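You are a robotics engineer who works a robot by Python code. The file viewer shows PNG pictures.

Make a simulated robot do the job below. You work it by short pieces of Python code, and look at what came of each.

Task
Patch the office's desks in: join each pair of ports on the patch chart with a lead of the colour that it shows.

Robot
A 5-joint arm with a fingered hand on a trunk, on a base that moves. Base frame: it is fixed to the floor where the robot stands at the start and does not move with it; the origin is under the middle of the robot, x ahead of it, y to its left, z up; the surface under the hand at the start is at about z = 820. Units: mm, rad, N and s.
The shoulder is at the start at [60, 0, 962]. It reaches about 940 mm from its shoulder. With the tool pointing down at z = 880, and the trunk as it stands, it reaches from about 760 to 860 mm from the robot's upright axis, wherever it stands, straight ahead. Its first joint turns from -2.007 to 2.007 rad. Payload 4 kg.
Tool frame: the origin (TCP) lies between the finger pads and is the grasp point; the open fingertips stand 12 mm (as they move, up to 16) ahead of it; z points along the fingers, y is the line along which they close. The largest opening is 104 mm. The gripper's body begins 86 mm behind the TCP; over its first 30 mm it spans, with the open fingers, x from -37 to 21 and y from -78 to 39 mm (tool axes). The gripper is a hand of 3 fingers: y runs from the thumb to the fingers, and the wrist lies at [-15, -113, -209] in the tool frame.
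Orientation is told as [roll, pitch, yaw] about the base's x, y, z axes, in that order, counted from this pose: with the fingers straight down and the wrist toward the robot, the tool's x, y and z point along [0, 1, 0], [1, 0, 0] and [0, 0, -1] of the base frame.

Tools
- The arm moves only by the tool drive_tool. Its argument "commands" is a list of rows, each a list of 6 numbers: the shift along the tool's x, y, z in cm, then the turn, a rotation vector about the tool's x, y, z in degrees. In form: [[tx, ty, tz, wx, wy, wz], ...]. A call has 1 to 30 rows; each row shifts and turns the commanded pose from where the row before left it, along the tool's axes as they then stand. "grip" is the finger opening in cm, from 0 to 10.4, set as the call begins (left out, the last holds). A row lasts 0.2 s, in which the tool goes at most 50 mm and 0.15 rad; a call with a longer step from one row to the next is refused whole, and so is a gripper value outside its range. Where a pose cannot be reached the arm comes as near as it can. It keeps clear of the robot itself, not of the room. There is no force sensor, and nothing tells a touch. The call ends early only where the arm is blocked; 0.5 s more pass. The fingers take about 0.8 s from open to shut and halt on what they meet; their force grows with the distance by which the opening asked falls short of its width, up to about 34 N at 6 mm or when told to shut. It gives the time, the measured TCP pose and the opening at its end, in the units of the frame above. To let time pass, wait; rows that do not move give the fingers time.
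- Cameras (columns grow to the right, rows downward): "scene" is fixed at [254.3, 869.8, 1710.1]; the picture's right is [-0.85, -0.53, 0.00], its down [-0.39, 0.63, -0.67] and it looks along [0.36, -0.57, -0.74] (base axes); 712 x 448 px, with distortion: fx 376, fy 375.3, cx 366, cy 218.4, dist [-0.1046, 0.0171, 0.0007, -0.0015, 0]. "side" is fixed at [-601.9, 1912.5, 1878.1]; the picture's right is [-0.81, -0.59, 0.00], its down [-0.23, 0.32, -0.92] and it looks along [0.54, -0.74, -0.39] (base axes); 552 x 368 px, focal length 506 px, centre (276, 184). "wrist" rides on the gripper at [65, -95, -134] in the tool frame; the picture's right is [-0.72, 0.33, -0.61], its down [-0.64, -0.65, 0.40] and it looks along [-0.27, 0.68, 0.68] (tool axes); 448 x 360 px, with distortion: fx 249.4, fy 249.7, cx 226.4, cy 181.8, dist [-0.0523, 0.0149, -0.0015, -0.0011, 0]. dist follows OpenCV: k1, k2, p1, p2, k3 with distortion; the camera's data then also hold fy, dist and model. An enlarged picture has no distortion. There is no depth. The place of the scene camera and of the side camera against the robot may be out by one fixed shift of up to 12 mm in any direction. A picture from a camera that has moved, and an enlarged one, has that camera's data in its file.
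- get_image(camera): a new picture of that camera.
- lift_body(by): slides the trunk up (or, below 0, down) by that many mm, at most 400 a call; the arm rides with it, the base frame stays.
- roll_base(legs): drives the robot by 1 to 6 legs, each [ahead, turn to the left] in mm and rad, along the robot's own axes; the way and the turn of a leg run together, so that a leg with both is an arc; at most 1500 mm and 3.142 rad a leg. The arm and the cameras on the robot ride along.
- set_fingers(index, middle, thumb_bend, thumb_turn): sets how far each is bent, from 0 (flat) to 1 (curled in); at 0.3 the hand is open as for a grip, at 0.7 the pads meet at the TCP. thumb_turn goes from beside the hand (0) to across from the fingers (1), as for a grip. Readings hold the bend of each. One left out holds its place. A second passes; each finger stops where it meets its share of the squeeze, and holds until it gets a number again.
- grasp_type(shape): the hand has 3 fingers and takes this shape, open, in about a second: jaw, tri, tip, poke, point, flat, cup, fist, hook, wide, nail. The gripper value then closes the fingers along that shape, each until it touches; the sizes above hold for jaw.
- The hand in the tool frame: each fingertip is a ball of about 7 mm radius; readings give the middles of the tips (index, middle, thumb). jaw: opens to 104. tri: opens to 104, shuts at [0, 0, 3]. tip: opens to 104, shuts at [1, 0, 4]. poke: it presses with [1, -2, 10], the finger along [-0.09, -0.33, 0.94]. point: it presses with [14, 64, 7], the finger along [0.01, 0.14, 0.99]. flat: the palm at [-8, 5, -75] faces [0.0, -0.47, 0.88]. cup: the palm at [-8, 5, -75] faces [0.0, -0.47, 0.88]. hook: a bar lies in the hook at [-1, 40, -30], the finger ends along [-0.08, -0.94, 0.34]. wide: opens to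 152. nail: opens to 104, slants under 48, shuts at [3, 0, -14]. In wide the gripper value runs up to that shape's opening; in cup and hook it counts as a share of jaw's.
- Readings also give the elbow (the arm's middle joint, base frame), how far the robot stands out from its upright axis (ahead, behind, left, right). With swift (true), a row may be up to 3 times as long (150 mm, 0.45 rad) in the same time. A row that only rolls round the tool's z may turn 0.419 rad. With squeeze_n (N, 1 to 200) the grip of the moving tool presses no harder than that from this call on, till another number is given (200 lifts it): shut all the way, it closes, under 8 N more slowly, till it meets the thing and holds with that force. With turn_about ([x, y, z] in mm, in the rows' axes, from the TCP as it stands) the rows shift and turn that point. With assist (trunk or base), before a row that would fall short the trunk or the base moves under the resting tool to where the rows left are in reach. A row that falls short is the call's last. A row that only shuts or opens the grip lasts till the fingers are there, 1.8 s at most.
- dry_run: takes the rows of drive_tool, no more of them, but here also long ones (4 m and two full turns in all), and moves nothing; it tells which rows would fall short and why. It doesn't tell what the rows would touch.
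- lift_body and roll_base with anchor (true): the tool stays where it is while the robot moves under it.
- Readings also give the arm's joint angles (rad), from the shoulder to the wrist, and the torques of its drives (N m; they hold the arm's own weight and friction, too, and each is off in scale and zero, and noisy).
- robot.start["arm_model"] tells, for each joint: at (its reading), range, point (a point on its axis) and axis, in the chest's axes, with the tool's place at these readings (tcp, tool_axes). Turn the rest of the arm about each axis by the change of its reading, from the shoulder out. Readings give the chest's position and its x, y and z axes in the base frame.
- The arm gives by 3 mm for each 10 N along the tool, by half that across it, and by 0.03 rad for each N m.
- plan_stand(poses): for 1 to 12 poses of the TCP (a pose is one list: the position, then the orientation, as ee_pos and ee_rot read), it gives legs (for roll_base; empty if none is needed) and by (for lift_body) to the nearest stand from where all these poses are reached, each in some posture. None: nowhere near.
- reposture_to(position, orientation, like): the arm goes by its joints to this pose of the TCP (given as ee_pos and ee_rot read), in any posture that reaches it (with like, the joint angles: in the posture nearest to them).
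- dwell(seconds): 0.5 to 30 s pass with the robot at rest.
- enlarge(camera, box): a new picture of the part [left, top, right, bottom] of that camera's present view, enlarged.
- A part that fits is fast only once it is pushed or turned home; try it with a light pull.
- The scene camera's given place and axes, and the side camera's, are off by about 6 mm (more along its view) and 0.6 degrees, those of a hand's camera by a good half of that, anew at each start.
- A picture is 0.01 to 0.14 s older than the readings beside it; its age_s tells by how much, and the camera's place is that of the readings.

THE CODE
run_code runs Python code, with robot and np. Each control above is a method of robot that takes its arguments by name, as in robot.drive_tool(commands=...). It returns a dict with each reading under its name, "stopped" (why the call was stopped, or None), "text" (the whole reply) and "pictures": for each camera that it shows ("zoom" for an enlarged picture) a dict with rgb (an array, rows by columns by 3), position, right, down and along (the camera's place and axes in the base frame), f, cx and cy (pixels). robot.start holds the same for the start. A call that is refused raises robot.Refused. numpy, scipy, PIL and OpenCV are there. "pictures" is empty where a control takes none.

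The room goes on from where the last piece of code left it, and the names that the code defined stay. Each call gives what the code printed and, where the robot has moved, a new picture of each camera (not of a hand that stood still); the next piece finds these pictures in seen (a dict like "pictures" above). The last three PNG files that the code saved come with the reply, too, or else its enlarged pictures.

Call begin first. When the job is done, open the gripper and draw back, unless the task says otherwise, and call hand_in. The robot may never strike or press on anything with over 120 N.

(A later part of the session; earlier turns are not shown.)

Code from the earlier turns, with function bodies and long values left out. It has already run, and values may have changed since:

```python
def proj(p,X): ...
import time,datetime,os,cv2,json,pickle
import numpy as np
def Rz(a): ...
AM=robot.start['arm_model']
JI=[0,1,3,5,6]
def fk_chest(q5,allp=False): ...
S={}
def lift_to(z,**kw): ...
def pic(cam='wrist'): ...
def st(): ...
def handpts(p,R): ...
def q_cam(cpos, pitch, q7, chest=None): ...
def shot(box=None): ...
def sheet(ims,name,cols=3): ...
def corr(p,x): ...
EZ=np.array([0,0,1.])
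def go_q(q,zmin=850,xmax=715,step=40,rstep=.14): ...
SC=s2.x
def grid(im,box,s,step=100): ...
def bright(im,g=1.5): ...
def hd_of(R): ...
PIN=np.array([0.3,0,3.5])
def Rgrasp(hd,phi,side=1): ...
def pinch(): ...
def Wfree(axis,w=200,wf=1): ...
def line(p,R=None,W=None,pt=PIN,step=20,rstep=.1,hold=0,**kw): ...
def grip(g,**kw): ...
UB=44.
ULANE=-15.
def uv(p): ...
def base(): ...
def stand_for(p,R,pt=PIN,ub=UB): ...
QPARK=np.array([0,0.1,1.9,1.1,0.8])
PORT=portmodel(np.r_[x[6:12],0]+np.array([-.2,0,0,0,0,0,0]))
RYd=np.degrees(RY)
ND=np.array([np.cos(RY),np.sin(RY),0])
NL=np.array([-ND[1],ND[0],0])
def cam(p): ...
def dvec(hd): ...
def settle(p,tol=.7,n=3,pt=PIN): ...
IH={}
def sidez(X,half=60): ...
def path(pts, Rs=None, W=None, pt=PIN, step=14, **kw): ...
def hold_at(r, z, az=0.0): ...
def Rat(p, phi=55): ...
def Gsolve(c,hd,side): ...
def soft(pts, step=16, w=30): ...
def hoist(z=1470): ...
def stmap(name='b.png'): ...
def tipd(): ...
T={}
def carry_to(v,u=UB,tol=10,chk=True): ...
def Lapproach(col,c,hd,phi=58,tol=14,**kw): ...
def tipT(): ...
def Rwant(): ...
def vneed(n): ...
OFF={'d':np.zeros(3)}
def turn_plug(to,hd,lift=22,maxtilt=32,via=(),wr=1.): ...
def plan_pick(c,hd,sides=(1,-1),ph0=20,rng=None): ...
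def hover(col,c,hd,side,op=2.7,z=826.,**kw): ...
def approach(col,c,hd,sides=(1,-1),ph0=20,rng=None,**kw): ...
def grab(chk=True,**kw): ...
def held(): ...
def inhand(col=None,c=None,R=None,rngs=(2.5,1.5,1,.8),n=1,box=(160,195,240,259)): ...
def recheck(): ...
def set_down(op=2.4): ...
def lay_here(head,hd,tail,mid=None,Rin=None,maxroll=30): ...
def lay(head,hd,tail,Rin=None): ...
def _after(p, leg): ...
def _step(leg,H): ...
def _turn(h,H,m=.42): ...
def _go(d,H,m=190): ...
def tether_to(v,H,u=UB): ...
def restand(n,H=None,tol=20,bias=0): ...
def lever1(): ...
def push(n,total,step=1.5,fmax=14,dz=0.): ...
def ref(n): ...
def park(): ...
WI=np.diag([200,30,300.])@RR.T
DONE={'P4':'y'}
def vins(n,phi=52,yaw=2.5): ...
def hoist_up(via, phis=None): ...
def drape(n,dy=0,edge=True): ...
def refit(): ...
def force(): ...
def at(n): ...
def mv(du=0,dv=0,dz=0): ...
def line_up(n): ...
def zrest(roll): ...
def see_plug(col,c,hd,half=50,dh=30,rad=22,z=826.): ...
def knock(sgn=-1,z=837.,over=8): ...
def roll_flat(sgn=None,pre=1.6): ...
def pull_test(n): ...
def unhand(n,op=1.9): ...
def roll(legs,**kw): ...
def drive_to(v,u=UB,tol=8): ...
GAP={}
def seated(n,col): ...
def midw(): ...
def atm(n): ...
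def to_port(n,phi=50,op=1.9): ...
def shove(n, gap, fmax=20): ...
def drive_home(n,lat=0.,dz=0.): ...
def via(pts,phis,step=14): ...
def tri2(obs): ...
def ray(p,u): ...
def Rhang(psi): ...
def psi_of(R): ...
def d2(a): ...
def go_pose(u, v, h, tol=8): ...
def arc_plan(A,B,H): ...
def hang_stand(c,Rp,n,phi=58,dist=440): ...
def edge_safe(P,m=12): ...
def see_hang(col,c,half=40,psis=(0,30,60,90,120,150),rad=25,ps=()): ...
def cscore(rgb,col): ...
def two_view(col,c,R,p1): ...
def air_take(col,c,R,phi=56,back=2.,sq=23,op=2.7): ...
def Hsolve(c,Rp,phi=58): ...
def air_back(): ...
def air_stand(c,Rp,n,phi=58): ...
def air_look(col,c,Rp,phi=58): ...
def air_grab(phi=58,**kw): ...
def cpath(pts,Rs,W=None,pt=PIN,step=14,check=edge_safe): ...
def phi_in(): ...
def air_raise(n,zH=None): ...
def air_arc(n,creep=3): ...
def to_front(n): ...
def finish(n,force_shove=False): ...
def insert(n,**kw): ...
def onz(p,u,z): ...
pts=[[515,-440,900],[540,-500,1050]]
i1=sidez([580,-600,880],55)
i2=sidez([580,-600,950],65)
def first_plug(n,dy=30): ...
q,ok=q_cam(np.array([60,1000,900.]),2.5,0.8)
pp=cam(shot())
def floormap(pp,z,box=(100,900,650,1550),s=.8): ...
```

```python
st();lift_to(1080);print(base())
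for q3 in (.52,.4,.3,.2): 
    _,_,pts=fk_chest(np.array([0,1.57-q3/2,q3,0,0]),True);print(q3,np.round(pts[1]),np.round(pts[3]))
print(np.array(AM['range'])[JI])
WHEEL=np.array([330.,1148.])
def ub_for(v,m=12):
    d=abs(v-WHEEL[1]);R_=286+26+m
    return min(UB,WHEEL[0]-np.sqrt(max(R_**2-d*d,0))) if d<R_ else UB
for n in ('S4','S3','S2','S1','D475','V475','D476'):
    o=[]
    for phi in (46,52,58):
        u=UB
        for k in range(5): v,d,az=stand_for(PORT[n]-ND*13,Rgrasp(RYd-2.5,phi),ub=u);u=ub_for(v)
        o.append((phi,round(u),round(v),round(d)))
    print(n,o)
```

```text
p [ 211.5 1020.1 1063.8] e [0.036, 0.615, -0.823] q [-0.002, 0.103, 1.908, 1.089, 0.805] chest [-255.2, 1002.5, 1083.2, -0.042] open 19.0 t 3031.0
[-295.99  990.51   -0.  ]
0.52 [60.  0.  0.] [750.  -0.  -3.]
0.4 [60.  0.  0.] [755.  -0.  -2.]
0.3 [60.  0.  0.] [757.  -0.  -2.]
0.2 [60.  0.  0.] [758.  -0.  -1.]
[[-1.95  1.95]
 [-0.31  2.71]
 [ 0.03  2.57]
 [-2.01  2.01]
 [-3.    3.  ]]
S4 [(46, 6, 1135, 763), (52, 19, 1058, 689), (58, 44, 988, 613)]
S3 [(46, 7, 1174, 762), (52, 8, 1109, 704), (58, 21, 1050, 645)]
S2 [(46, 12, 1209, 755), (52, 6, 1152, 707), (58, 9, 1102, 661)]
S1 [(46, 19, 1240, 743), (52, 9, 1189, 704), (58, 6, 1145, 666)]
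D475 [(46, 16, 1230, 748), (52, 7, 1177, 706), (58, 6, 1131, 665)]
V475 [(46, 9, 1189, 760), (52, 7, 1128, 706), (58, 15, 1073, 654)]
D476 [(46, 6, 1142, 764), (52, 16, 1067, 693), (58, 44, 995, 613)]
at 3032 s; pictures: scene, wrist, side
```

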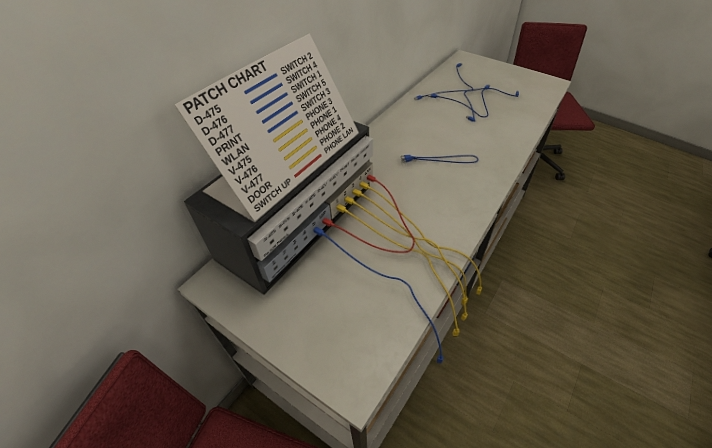

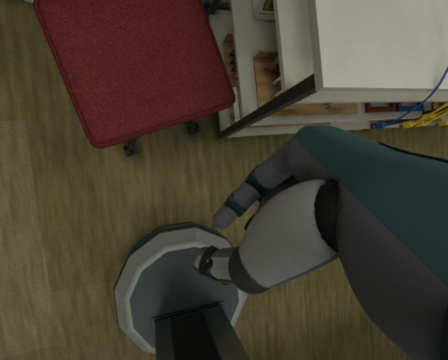

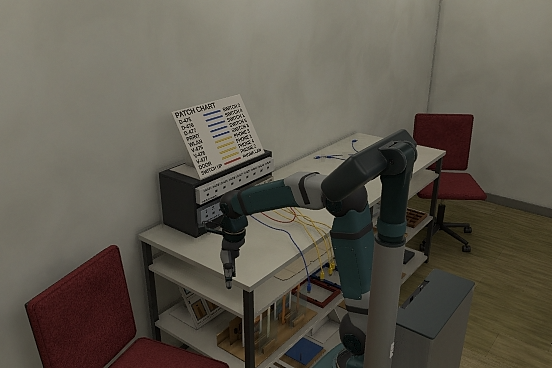

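```python
src='''
WHEEL=np.array([330.,1148.])
def ub_for(v,m=12):
    d=abs(v-WHEEL[1]);R_=286+26+m
    return min(UB,WHEEL[0]-np.sqrt(max(R_**2-d*d,0))) if d<R_ else UB
def stand(n,phi=52,yaw=2.5):
    for ph in np.arange(phi,66,.5):
        u=UB
        for k in range(6): v,d,az=stand_for(PORT[n]-ND*13,Rgrasp(RYd-yaw,ph),ub=u);u=ub_for(v)
        if d<668: break
    return float(u),float(v)
def vins(n,phi=52,yaw=2.5): return stand(n,phi,yaw)[1]
def vneed(n): return stand_for(PORT[n],Rwant(),pt=tipT(),ub=base()[0])
def first_plug(n,dy=30):
    u,v=stand(n);hold_at(585,1480);carry_to(v,u=min(u,ULANE),tol=10);u=ub_for(base()[1]);roll([[u-base()[0],0]]);print(base());print(refit());assert held()
    drape(n,dy=dy);print(refit(),np.round(vneed(n)),base());print(insert(n))
'''
open('lib14.py','a').write(src);exec(src)
print([(n,np.round(stand(n))) for n in ('S4','S3','S2','S1')])
c=np.array([893,-578,829.])
for hd in (65,58):
    print(hd,[(ph,np.round(stand_for(c,Rgrasp(hd,ph),ub=56)).tolist()) for ph in (20,35,45,52,58)])
R=Rgrasp(65,55);print(np.round(handpts(c-R@PIN,R)@ND))
pp=corr(pic('scene'),SC);print('wall edge',[np.round(uv(onz(pp,np.array(a,float),820))) for a in ((458,50),(400,100),(372,124))])
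```

```text
[('S4', array([  27., 1033.])), ('S3', array([  16., 1069.])), ('S2', array([   9., 1106.])), ('S1', array([   6., 1145.]))]
65 [(20, [-598.0, 662.0, 2.0]), (35, [-789.0, 665.0, 15.0]), (45, [-883.0, 676.0, 21.0]), (52, [-935.0, 685.0, 24.0]), (58, [-971.0, 692.0, 26.0])]
58 [(20, [-500.0, 661.0, -5.0]), (35, [-687.0, 641.0, 8.0]), (45, [-775.0, 640.0, 14.0]), (52, [-822.0, 641.0, 17.0]), (58, [-855.0, 642.0, 19.0])]
[919. 941. 893. 951. 943. 868. 863. 951. 939. 803. 816. 911. 790. 822. 805. 791. 741.]
wall edge [array([  992., -1138.]), array([ 980., -475.]), array([ 978., -241.])]
at 3032 s; pictures: none, as the robot has not moved
```

```python
c=np.array([893,-578,826.]);v,d,az=stand_for(c+3*EZ,Rgrasp(61,56),ub=48);print(v,d,az)
drive_to(v,u=48,tol=8);lift_to(1010);print(base())
c,R,inf,im,ph=hover('b',c,61,1,dh=20,rad=20);sheet([im],'a.png');T.update(col='b',c=c,R=R,inf=inf,im=im,side=1,ph=ph)
```

```text
-895.8361320752095 668.6717336664315 21.100903971101054
[  46.44 -895.25   -0.  ]
plug [ 888.41 -580.48  826.56] [63.4  0.5  1.4] {'n': 135, 'of': 156, 'rms': 0.093, 'score': 0.83, 'onside': False, 'q': 0.02, 'roll': 1.4} phi 49.4 yawerr 0.0
at 3062 s; pictures: scene, wrist, side, a.png
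```

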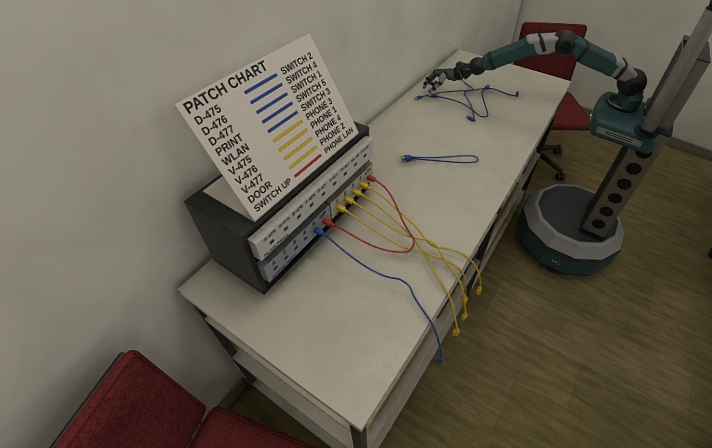

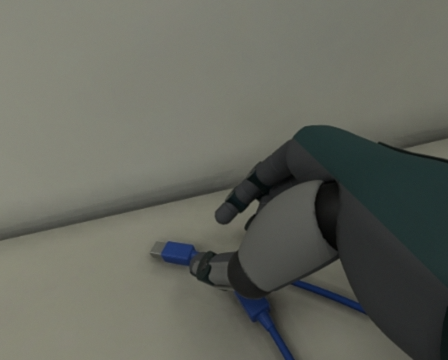

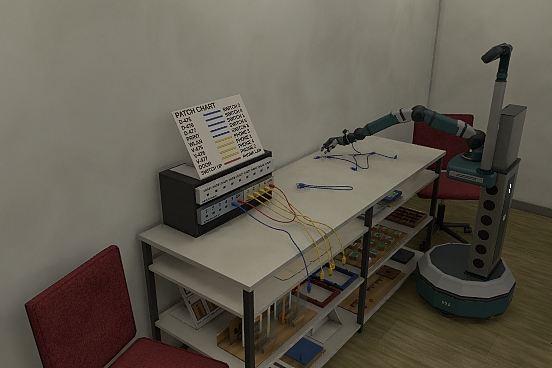

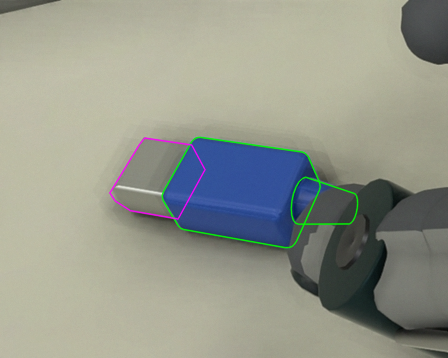

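```python
T['R']=Rz(np.radians(-3.2))@T['R'];print(Gsolve(T['c'],hd_of(T['R']),1)[1:])
grab(op=2.8,back=2.5,sq=23)
via([[875,-590,900],[800,-640,1050]],[64,92]);i1=sidez([760,-720,880],55)
via([[760,-720,1250]],[116]);i2=sidez([760,-720,950],65);hoist(1480);print(refit())
sheet([i1,i2,sidez([740,-720,1120],110)],'b.png',2)
```

```text
(58.2, 0.0)
touch [828.2, 0.1] phi 57.9 tips 27.2
{'n': 80, 'of': 152, 'rms': 0.078, 'yaw': 5.1, 'phi': 57.1, 'roll': 2.7, 'pinch': [-1.3, -0.4, 1.9], 'tips': 24.6}
{'n': 76, 'of': 150, 'rms': 0.111, 'yaw': 1.5, 'phi': 58.0, 'roll': 0.7, 'pinch': [-0.7, 0.1, 1.5], 'tips': 25.4}
True
at 3083 s; pictures: scene, wrist, side, a.png, b.png
```

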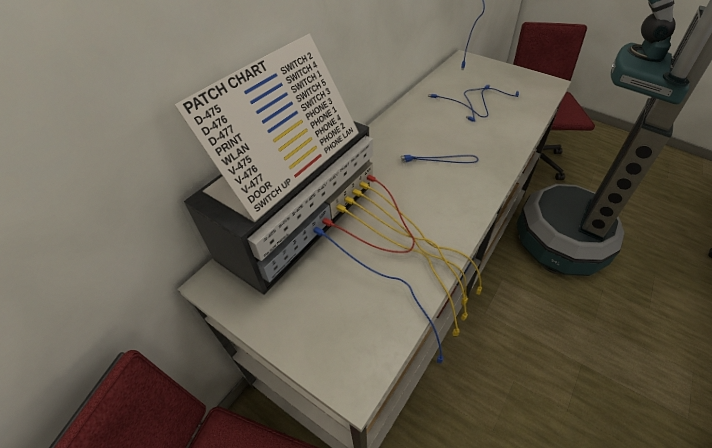

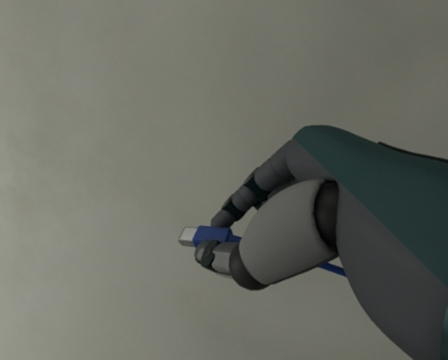

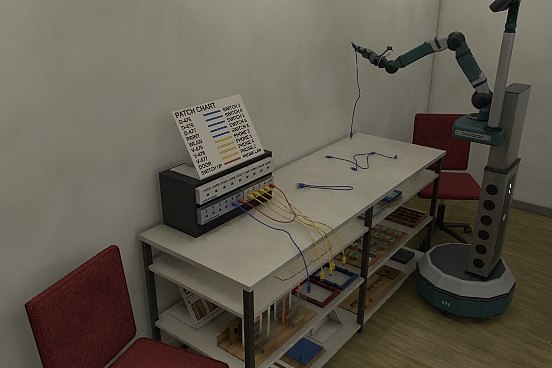

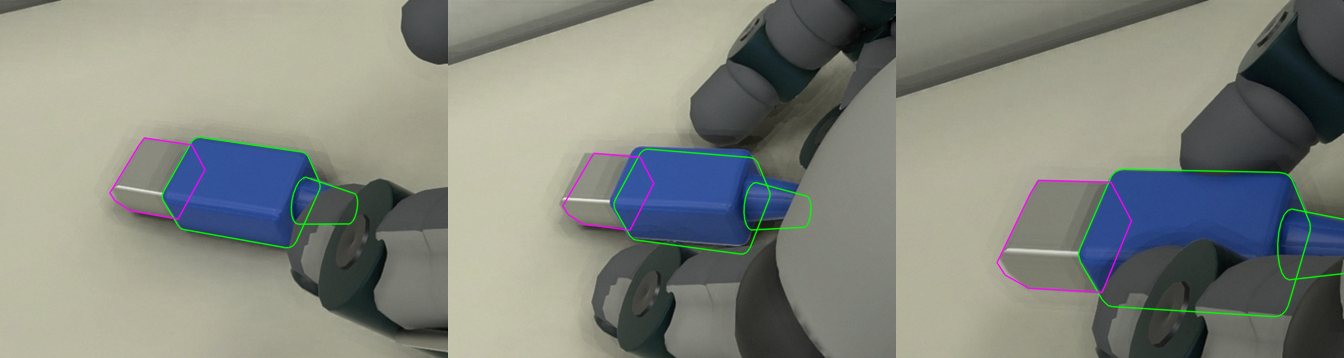

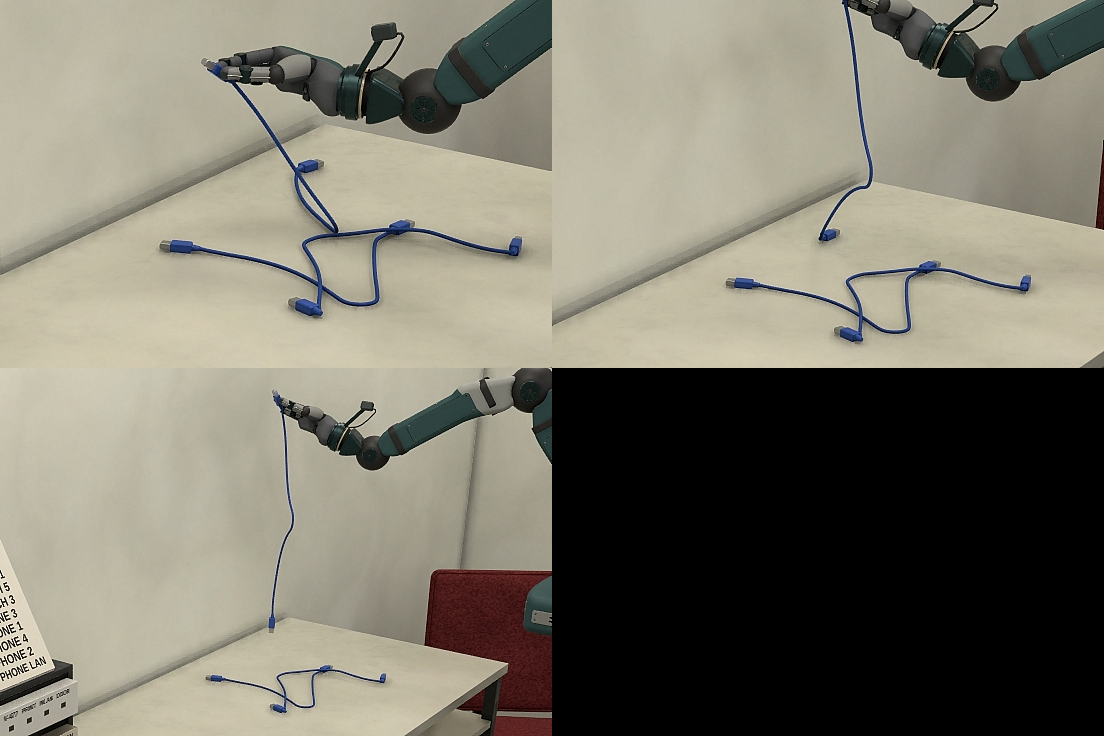

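```python
first_plug('S4',50)
```

```text
[  25.36 1034.63   -0.  ]
{'n': 71, 'of': 150, 'rms': 0.094, 'yaw': -2.4, 'phi': 51.1, 'roll': -2.0, 'pinch': [-1.4, 0.3, 3.2], 'tips': 22.9}
True
{'n': 73, 'of': 152, 'rms': 0.088, 'yaw': 0.7, 'phi': 45.5, 'roll': 1.1, 'pinch': [-1.4, -0.5, 3.1], 'tips': 24.2}
True [1069.  693.  -48.] [  24.51 1033.6    -0.  ]
S4 tip [-43.39  -1.35  -0.06] ang [ 0.7  2.8 -3.4] off [ 0.  -0.7  0.5] ['S4'] [73, 0.086, -2.9, 47.5, 0.8, [-1.8, -0.2, 2.8]]
S4 tip [-15.52  -1.28  -0.35] ang [1.2 1.6 1.4] off [0.2 0.2 0.4] ['S4'] [77, 0.077, -1.2, 42.9, 2.5, [-1.6, -0.2, 3.0]]
S4 tip [-14.67   0.65   0.41] ang [-2.   2.7 -1.6] off [-0.1 -0.5 -0.1] ['S4'] [74, 0.104, -2.9, 48.4, 0.4, [-1.7, -0.3, 2.3]]
S4 tip [-3.56  1.25 -0.62] ang [ 0.3  6.1 -0.4] off [-0.1 -0.5 -0.1] [] None
-29.9/-0.7/4.0:0 -29.5/-1.0/2.8:1 -26.1/-0.7/4.2:1 -24.5/-1.6/4.1:-0 -24.1/-1.3/4.3:2 -23.6/-1.3/3.0:2 -23.3/-2.0/3.1:3 -22.4/0.6/0.6:3 -23.1/-0.1/0.7:5 -21.0/-0.1/2.0:5 -20.2/-2.1/2.5:7 -19.4/-2.4/1.7:8 -18.9/-1.3/2.0:9 -18.4/-1.9/2.6:14 -16.6/-0.7/1.3:16 -16.1/-0.7/1.6:17 | full -14.8
pull -3.3 N moved -0.5
S4 gap 5.9 [0.1 0. ] [ 1.8 -0.1  0.2] {'n': 115, 'of': 158, 'rms': 0.18} []
-40.3/-0.5/1.2:-0 -39.5/-0.4/0.9:0 -38.2/0.1/0.8:1 -36.0/0.8/-0.2:2 -33.9/-1.4/1.1:5 -35.8/-0.6/1.9:9 -35.5/-0.3/0.4:11 -33.2/-0.7/-0.5:11 -33.6/-1.6/-0.6:15 -34.7/-2.0/-0.2:16 -32.4/-0.8/-0.4:21 19.7
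S4 gap 2.7 [ 0.2 -0. ] [ 0.3 -1.1  0.4] {'n': 116, 'of': 159, 'rms': 0.226} ['S3']
NOT SEATED
False
at 3198 s; pictures: scene, wrist, side, b.png
```

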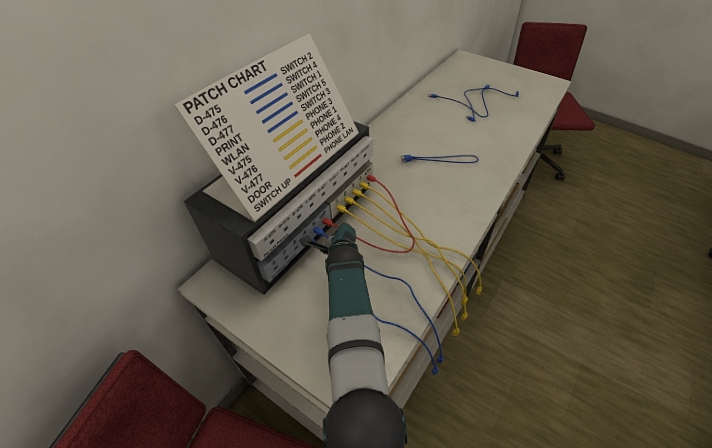

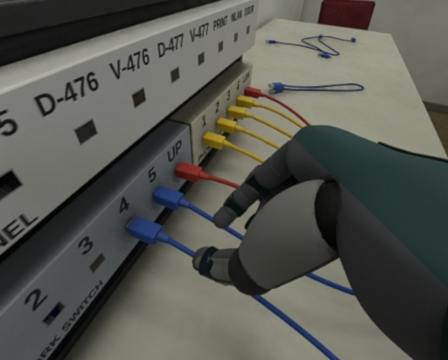

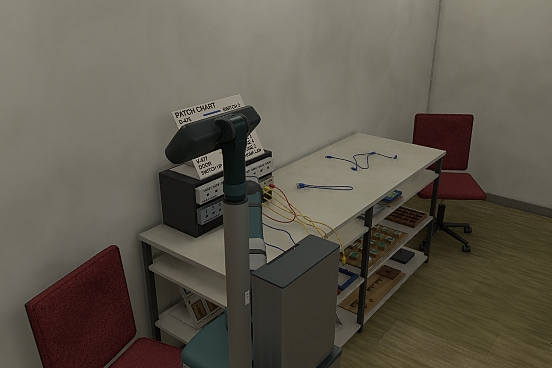

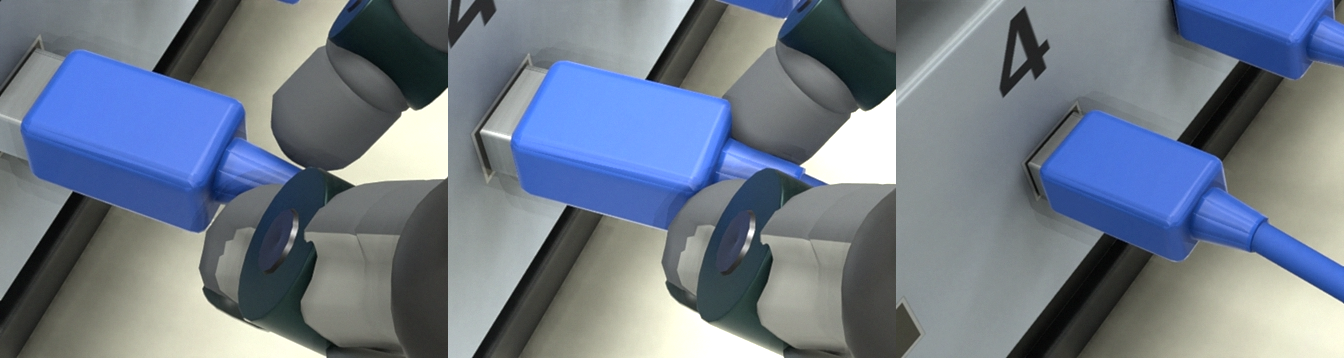

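```python
src='''
def shove(n,gap,fmax=30):
    # fingertips behind the plug's body, push it home
    W=to_port(n,phi=54);R=S['R'].copy();off=lambda:S['R'].T@(midw()-S['p'])
    p=PORT[n]+OFF['d']-ND*(gap+12.7+21.5)
    line(p+EZ*16,R,W,pt=off(),step=10);line(p+EZ*.5,R,W,pt=off(),step=5);settle(p+EZ*.5,tol=1.,n=2,pt=off())
    grip(.5,squeeze_n=30);L=[];hi=0;i1=bright(shot([160,205,240,269])['rgb'],1.8)
    for k in range(28):
        a=atm(n);f=force();L.append('%.1f/%.1f/%.1f:%.0f'%(*a,f));hi=hi+1 if (f>13 and a[0]>-31.2) else 0
        if f>fmax or hi>=3 or a[0]>-26: break
        mv(1.4,float(np.clip(-a[1],-1,1))*.4,float(np.clip(-a[2],-1,1))*.35)
    print(' '.join(L),tipd());i2=bright(shot([160,205,240,269])['rgb'],1.8)
    unhand(n);im=seated(n,DONE.get(n) or IH['col'].lower());sheet([i1,i2,im],'b.png')
def unhand(n,op=1.9):
    for k in range(14):
        f=force()
        if f<2.5: break
        mv(-1.4 if f<10 else -2.5)
    grip(op);line(pinch()-ND*8+EZ*14,S['R'],WI,step=5);line(pinch()-ND*35+EZ*14,S['R'],WI,step=10)
'''
open('lib14.py','a').write(src);exec(src)
shove('S4',3.2)
```

```text
-37.0/-1.4/1.8:-0 -37.2/-0.5/0.3:2 -35.2/-1.5/0.3:4 -33.8/-1.3/-0.2:5 -34.7/0.6/-0.7:8 -34.4/0.5/-0.7:9 -31.8/-2.2/0.4:11 -31.3/-2.5/0.1:11 -31.6/-2.6/0.1:14 -31.2/-2.7/-0.2:16 -30.1/-1.8/1.3:16 -30.0/-1.9/1.4:18 -26.5/-0.7/0.5:14 22.7
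S4 gap -0.3 [ 0.8 -0.4] [-1.7 -1.2  0.6] {'n': 115, 'of': 158, 'rms': 0.306} []
at 3217 s; pictures: scene, wrist, side, b.png
```

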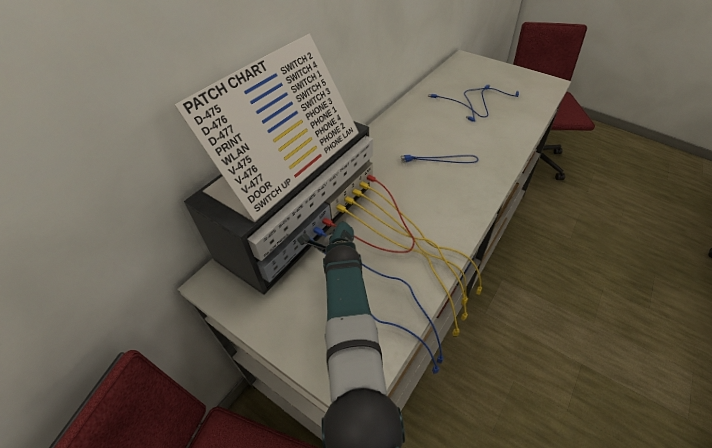

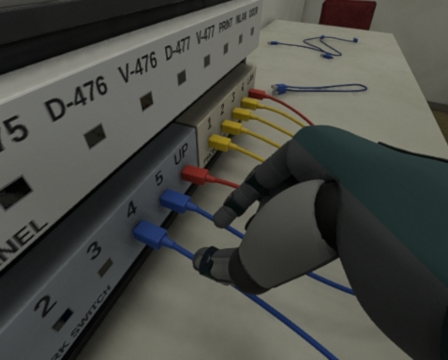

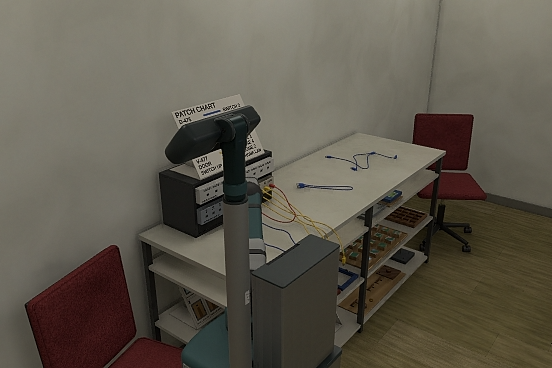

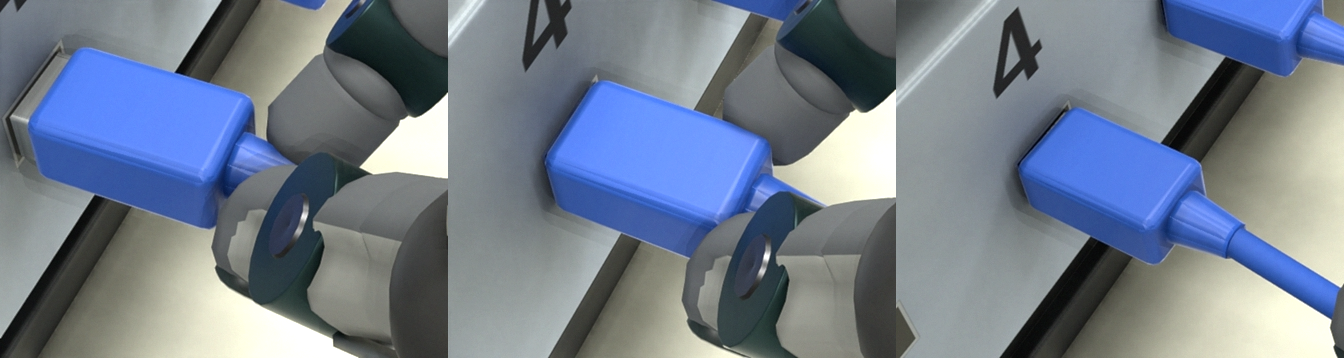

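```python
DONE['S4']='b';park();stmap('b.png')
Lapproach('b',(620,-537),-13,phi=59,dh=25,rad=20);print(base())
```

```text
plug [ 619.24 -537.5   826.65] [-19.3  -0.6   1.4] {'n': 121, 'of': 147, 'rms': 0.099, 'score': 0.78, 'onside': False, 'q': 0.024, 'roll': 1.4} phi 88.5 yawerr 2.2
Traceback (most recent call last):
  File "code160", line 2, in <module>
    Lapproach('b',(620,-537),-13,phi=59,dh=25,rad=20);print(base())
    ~~~~~~~~~^^^^^^^^^^^^^^^^^^^^^^^^^^^^^^^^^^^^^^^^
  File "code79", line 16, in Lapproach
    v,dist,az=stand_for(c,Rgrasp(hd,phi));assert dist<675 and -1000<v<1120,(v,dist)
                                                 ^^^^^^^^^^^^^^^^^^^^^^^^^
AssertionError: (np.float64(280.0966034382686), np.float64(737.8346187625862))
at 3252 s; pictures: scene, wrist, side, b.png, a.png
```

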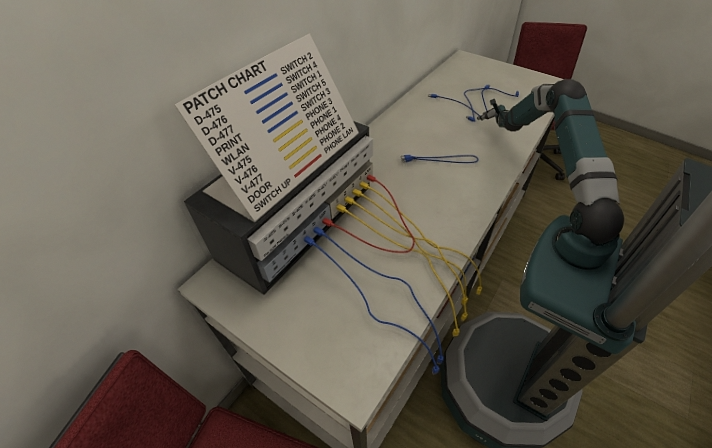

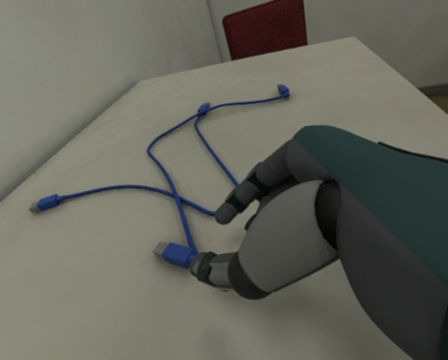

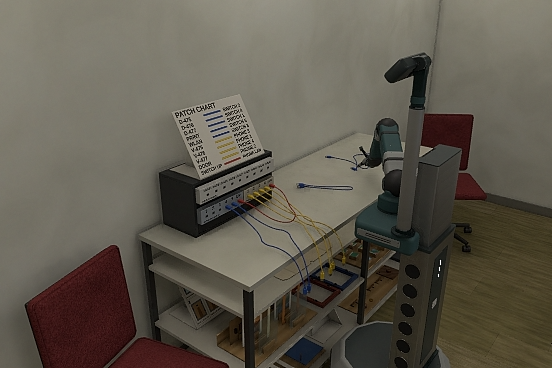

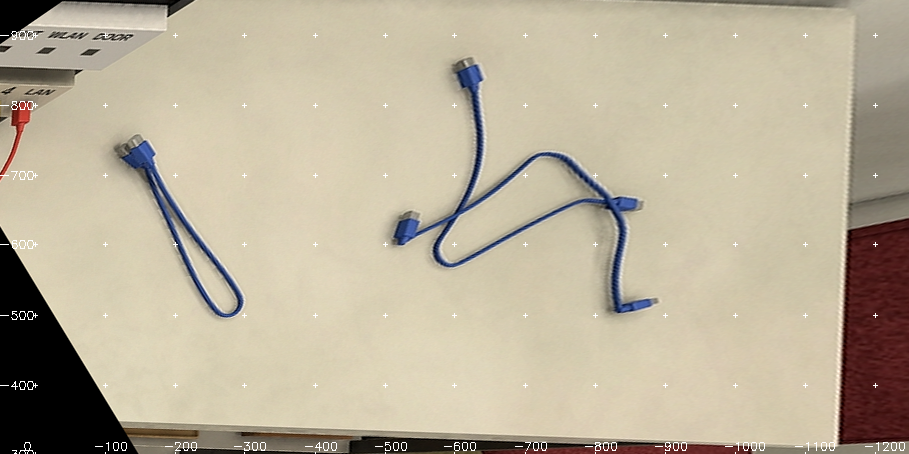

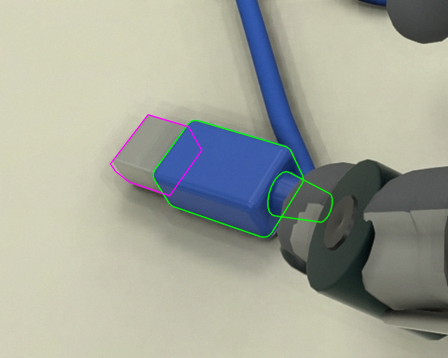

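```python
R0_=T['R'].copy()
for hd in (-12,-13,-14,-15): 
    try: print(hd,Gsolve(T['c'],hd,1)[1:])
    except AssertionError as e: print(hd,e)
hd=min((-12,-12.5,-13,-13.5,-14),key=lambda h:abs(Gsolve(T['c'],h,1)[1]-59))
T['R']=Rz(np.radians(hd));grab(op=2.8,back=1.5,sq=23);print(refit())
```

```text
-12 (55.7, -0.0)
-13 (58.9, -0.0)
-14 (62.5, 0.0)
-15 (66.8, 0.0)
touch [831.0, 5.3] phi 58.6 tips 23.5
{'n': 53, 'of': 143, 'rms': 0.119, 'yaw': -2.8, 'phi': 61.5, 'roll': 0.8, 'pinch': [3.1, -0.2, 1.1], 'tips': 24.6}
{'n': 48, 'of': 143, 'rms': 0.159, 'yaw': -1.6, 'phi': 61.7, 'roll': 2.0, 'pinch': [3.1, -0.3, 0.9], 'tips': 24.6}
True
at 3260 s; pictures: scene, wrist, side, a.png
```

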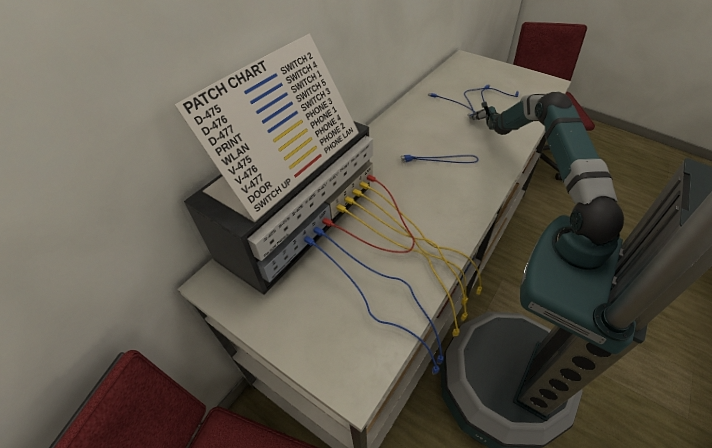

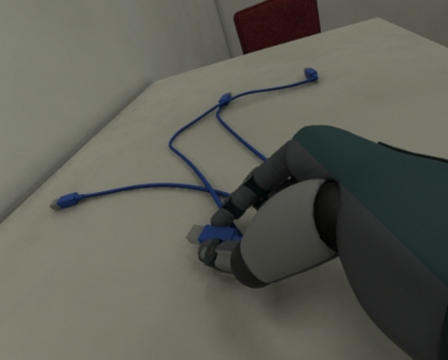

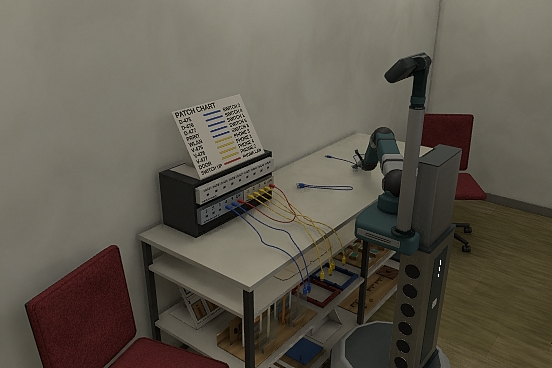

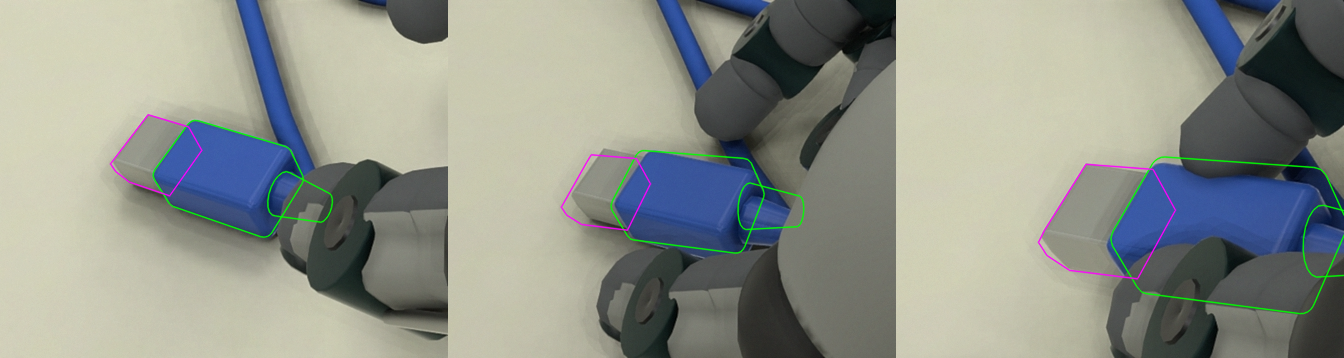

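```python
p=np.array([650,-410,846.]);path([p],[Rat(p,58)],Wfree(EZ,60,10),step=10);print(tipd());set_down(op=2.6)
hd=hd_of(S['R']@IH['R']);print(hd)
c,R,inf,im,ph=hover('b',p-dvec(hd)*3,hd,1,dh=30,rad=18);sheet([im],'a.png');T.update(col='b',c=c,R=R,inf=inf,im=im,side=1,ph=ph)
```

```text
24.6
-6.349902516033298
plug [ 648.69 -413.15  826.53] [-7.2 -0.3  0.6] {'n': 140, 'of': 148, 'rms': 0.098, 'score': 0.86, 'onside': False, 'q': 0.014, 'roll': 0.6} phi 64.7 yawerr -0.0
at 3271 s; pictures: scene, wrist, side, a.png
```

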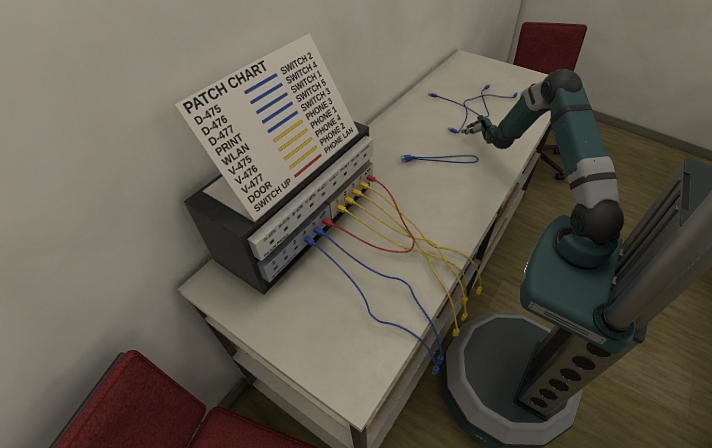

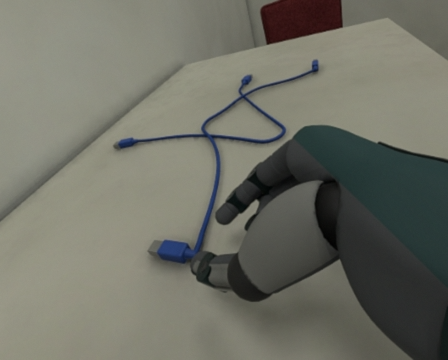

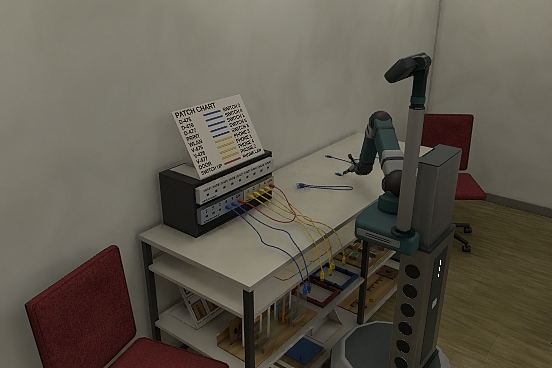

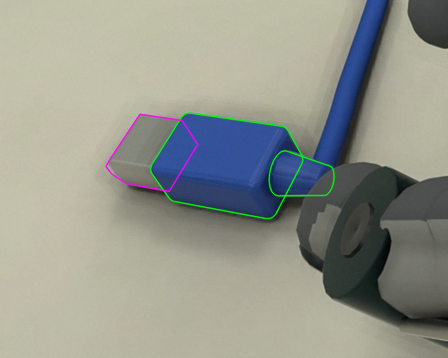

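```python
hd=min((-7,-6.5,-6,-5.5,-5),key=lambda h:abs(Gsolve(T['c'],h,1)[1]-60));T['R']=Rz(np.radians(hd))
grab(op=2.7,back=2.8,sq=23);assert refit()
via([[645,-420,900],[620,-470,1060]],[66,96]);i1=sidez([660,-640,880],55)
via([[580,-520,1260]],[125]);i2=sidez([640,-620,950],65);hoist(1480);via([pinch()],[143]);print(refit())
sheet([i1,i2,sidez([600,-540,1120],110)],'b.png',2)
```

```text
touch [827.6, 0.2] phi 59.6 tips 28.7
{'n': 71, 'of': 149, 'rms': 0.072, 'yaw': 3.7, 'phi': 60.3, 'roll': 2.1, 'pinch': [-0.4, -0.1, 2.6], 'tips': 23.8}
{'n': 71, 'of': 150, 'rms': 0.075, 'yaw': 3.7, 'phi': 60.3, 'roll': 2.0, 'pinch': [-0.4, -0.1, 2.6], 'tips': 23.8}
{'n': 70, 'of': 147, 'rms': 0.103, 'yaw': 2.9, 'phi': 60.4, 'roll': 4.9, 'pinch': [-1.3, -0.0, 2.1], 'tips': 24.0}
True
at 3295 s; pictures: scene, wrist, side, a.png, b.png
```

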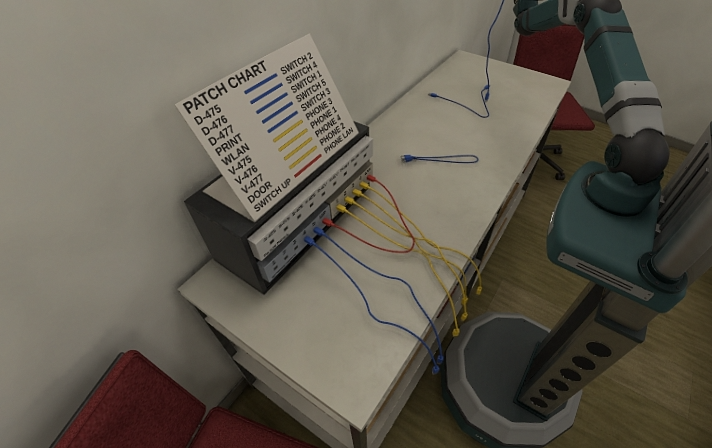

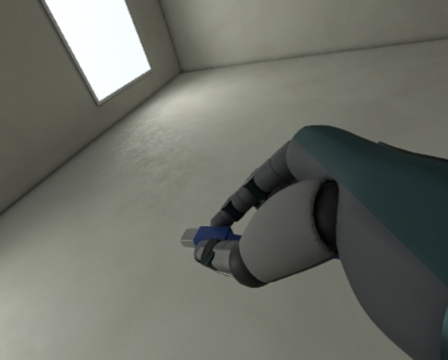

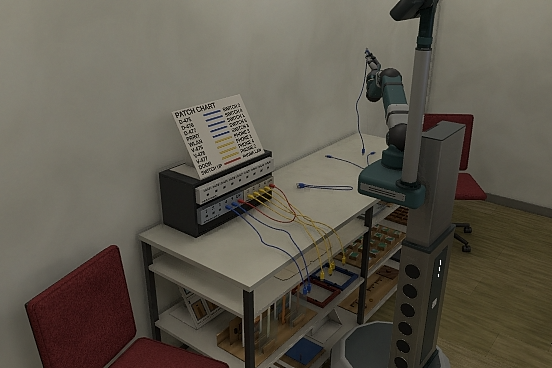

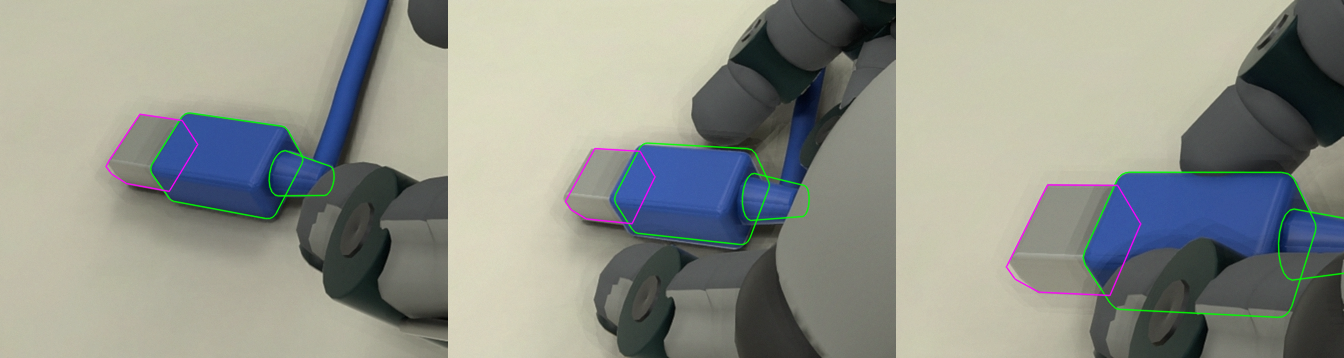

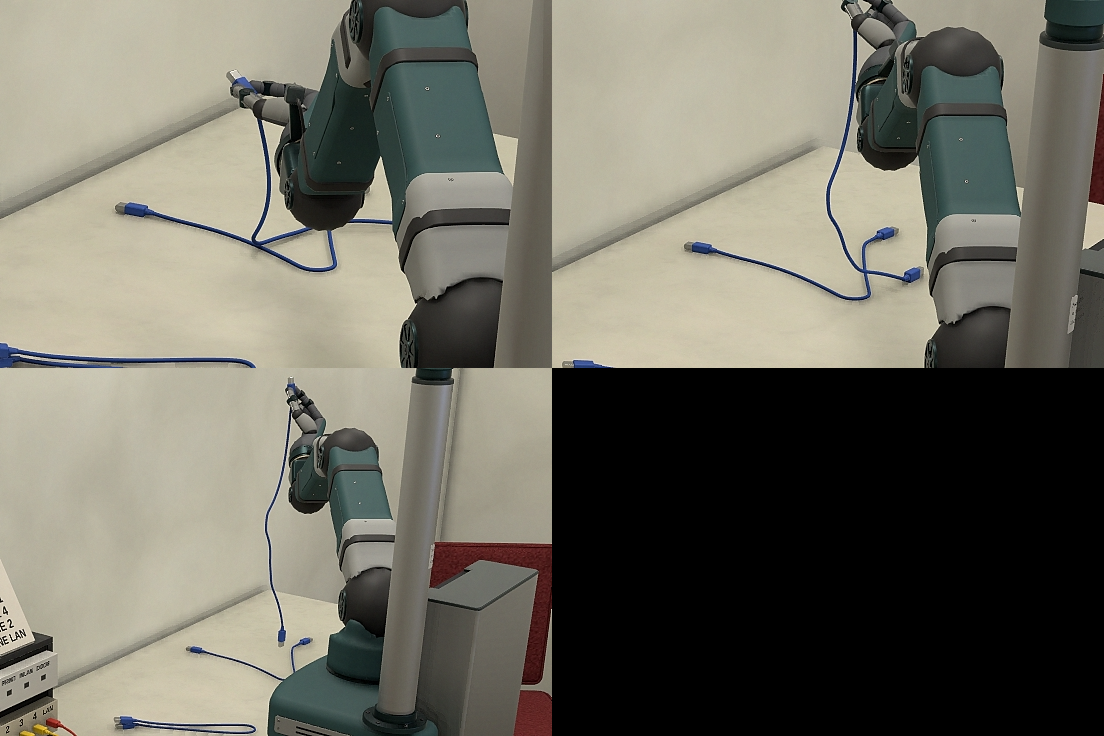

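```python
src='''
def first_plug(n,dy=30):
    u,v=stand(n);soft([np.r_[pinch()[:2],1560]],step=20) if np.linalg.norm(pinch()[:2]-S['chest'][:2])<760 else None
    hold_at(565,1570);carry_to(v,u=min(u,ULANE),tol=10);u=ub_for(base()[1]);roll([[u-base()[0],0]]);print(base());print(refit());assert held()
    drape(n,dy=dy);print(refit(),np.round(vneed(n)),base());print(insert(n))
def finish(n,force_shove=False):
    unhand(n);DONE[n]=IH['col'].lower();im=seated(n,DONE[n]);sheet([T['im_c'],T['im_d'],im],'b.png')
    for k in range(2):
        if (1.1<GAP[n] or force_shove) and GAP[n]<10: shove(n,max(GAP[n],0)+1);force_shove=False
    if GAP[n]>1.4: DONE.pop(n);print('NOT SEATED');return False
    park();return True
'''
open('lib14.py','a').write(src);exec(src)
first_plug('S3',65)
```

```text
[  15.01 1069.53   -0.02]
{'n': 72, 'of': 148, 'rms': 0.101, 'yaw': -1.9, 'phi': 58.4, 'roll': 2.2, 'pinch': [-0.8, 0.1, 2.4], 'tips': 24.2}
True
{'n': 70, 'of': 150, 'rms': 0.08, 'yaw': -0.6, 'phi': 53.9, 'roll': 1.3, 'pinch': [0.1, -0.1, 2.4], 'tips': 23.8}
True [1020.  624.  -43.] [  16.16 1068.48   -0.02]
S3 tip [-43.74  -2.11  -0.44] ang [0.3 8.8 0.4] off [-0.3 -0.5 -0.7] ['S3'] [66, 0.086, 0.2, 53.3, 2.2, [-0.6, -0.2, 2.7]]
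S3 tip [-13.35  -2.38  -0.98] ang [-0.6  4.7 -1.4] off [-0.1  0.4 -0.4] ['S3'] [64, 0.08, -1.1, 54.0, 1.4, [-0.2, -0.2, 2.2]]
S3 tip [-16.04   1.89   1.96] ang [ 0.5  8.2 -0.3] off [-0.4 -0.4 -0.9] ['S3'] [57, 0.092, -1.3, 54.3, 1.7, [-0.2, -0.2, 2.0]]
S3 tip [-1.57 -0.23 -0.46] ang [-0.1  6.7 -0.2] off [-0.4 -0.4 -0.9] [] None
-28.3/0.4/3.9:1 -26.5/0.5/3.5:1 -26.2/1.0/4.0:1 -25.5/0.5/2.9:1 -24.6/0.6/3.7:2 -22.8/-0.6/4.2:3 -22.4/-0.3/4.3:4 -19.0/0.2/2.2:4 -18.5/0.1/1.9:4 -18.1/-0.1/2.3:6 -18.8/0.1/3.0:9 -18.1/-0.7/2.6:9 -16.1/-0.8/3.2:10 -15.6/-0.5/3.3:12 -12.5/1.0/3.3:8 -12.2/0.7/3.4:9 -12.0/0.6/3.4:9 -10.5/0.1/1.6:10 -10.2/0.1/1.4:13 -9.5/-0.3/2.4:15 | full -13.1
pull -3.2 N moved -1.7
S3 gap 0.0 [ 0.6 -0.3] [ 1.2 -0.3  0.2] {'n': 112, 'of': 155, 'rms': 0.255} []
True
at 3396 s; pictures: scene, wrist, side, b.png
```

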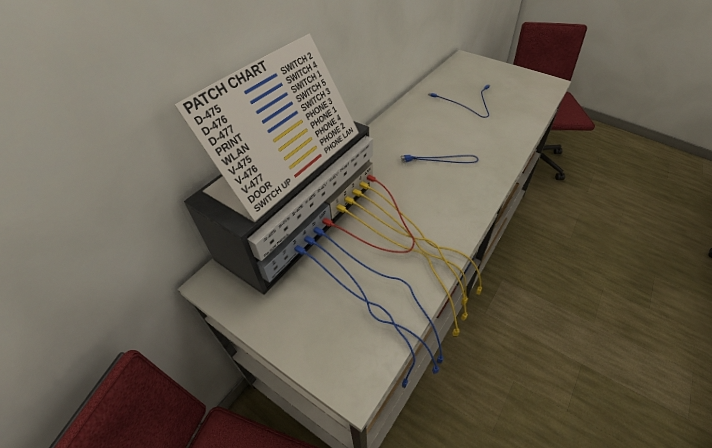

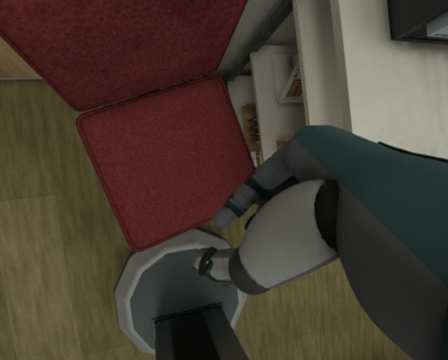

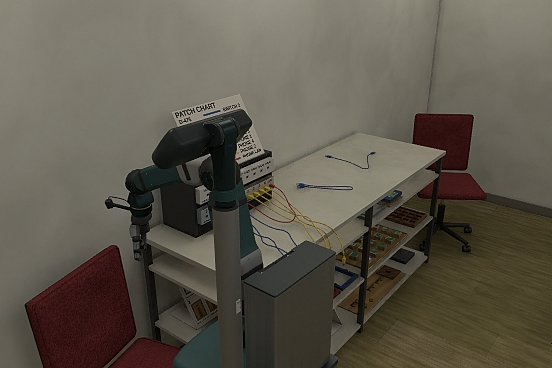

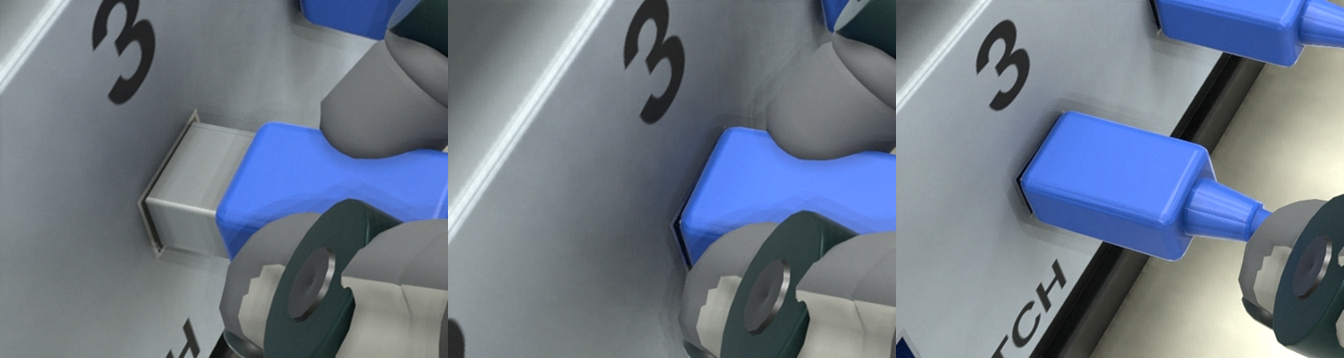

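```python
src='''
def stand(n,phi=53,yaw=.5):
    for ph in np.arange(phi,66,.5):
        u=UB
        for k in range(6): v,d,az=stand_for(PORT[n]-ND*13,Rgrasp(RYd-yaw,ph),ub=u);u=ub_for(v)
        if d<668: break
    return float(u),float(v)
def vins(n,phi=53,yaw=.5): return stand(n,phi,yaw)[1]
'''
open('lib14.py','a').write(src);exec(src)
print([(n,np.round(stand(n))) for n in ('S2','S1')]);stmap('b.png')
print(stand_for(np.array([838,-625,826.]),Rgrasp(15,59)))
Lapproach('b',(838,-625),15,phi=59,dh=25,rad=22);print(base())
```

```text
[('S2', array([  10., 1095.])), ('S1', array([   6., 1135.]))]
(np.float64(-296.9138391364287), np.float64(594.8825642571145), np.float64(-23.9493730008433))
plug [ 839.5  -634.2   826.41] [ 5.1 -0.5  0.3] {'n': 143, 'of': 143, 'rms': 0.078, 'score': 0.86, 'onside': False, 'q': 0.006, 'roll': 0.3} phi 88.4 yawerr 5.3
plug [ 840.91 -633.77  826.65] [ 5.3 -0.8  0.9] {'n': 150, 'of': 151, 'rms': 0.098, 'score': 0.91, 'onside': False, 'q': 0.01, 'roll': 0.9} phi 61.3 yawerr -0.7
[  42.89 -136.84    0.  ]
at 3457 s; pictures: scene, wrist, side, b.png, a.png
```

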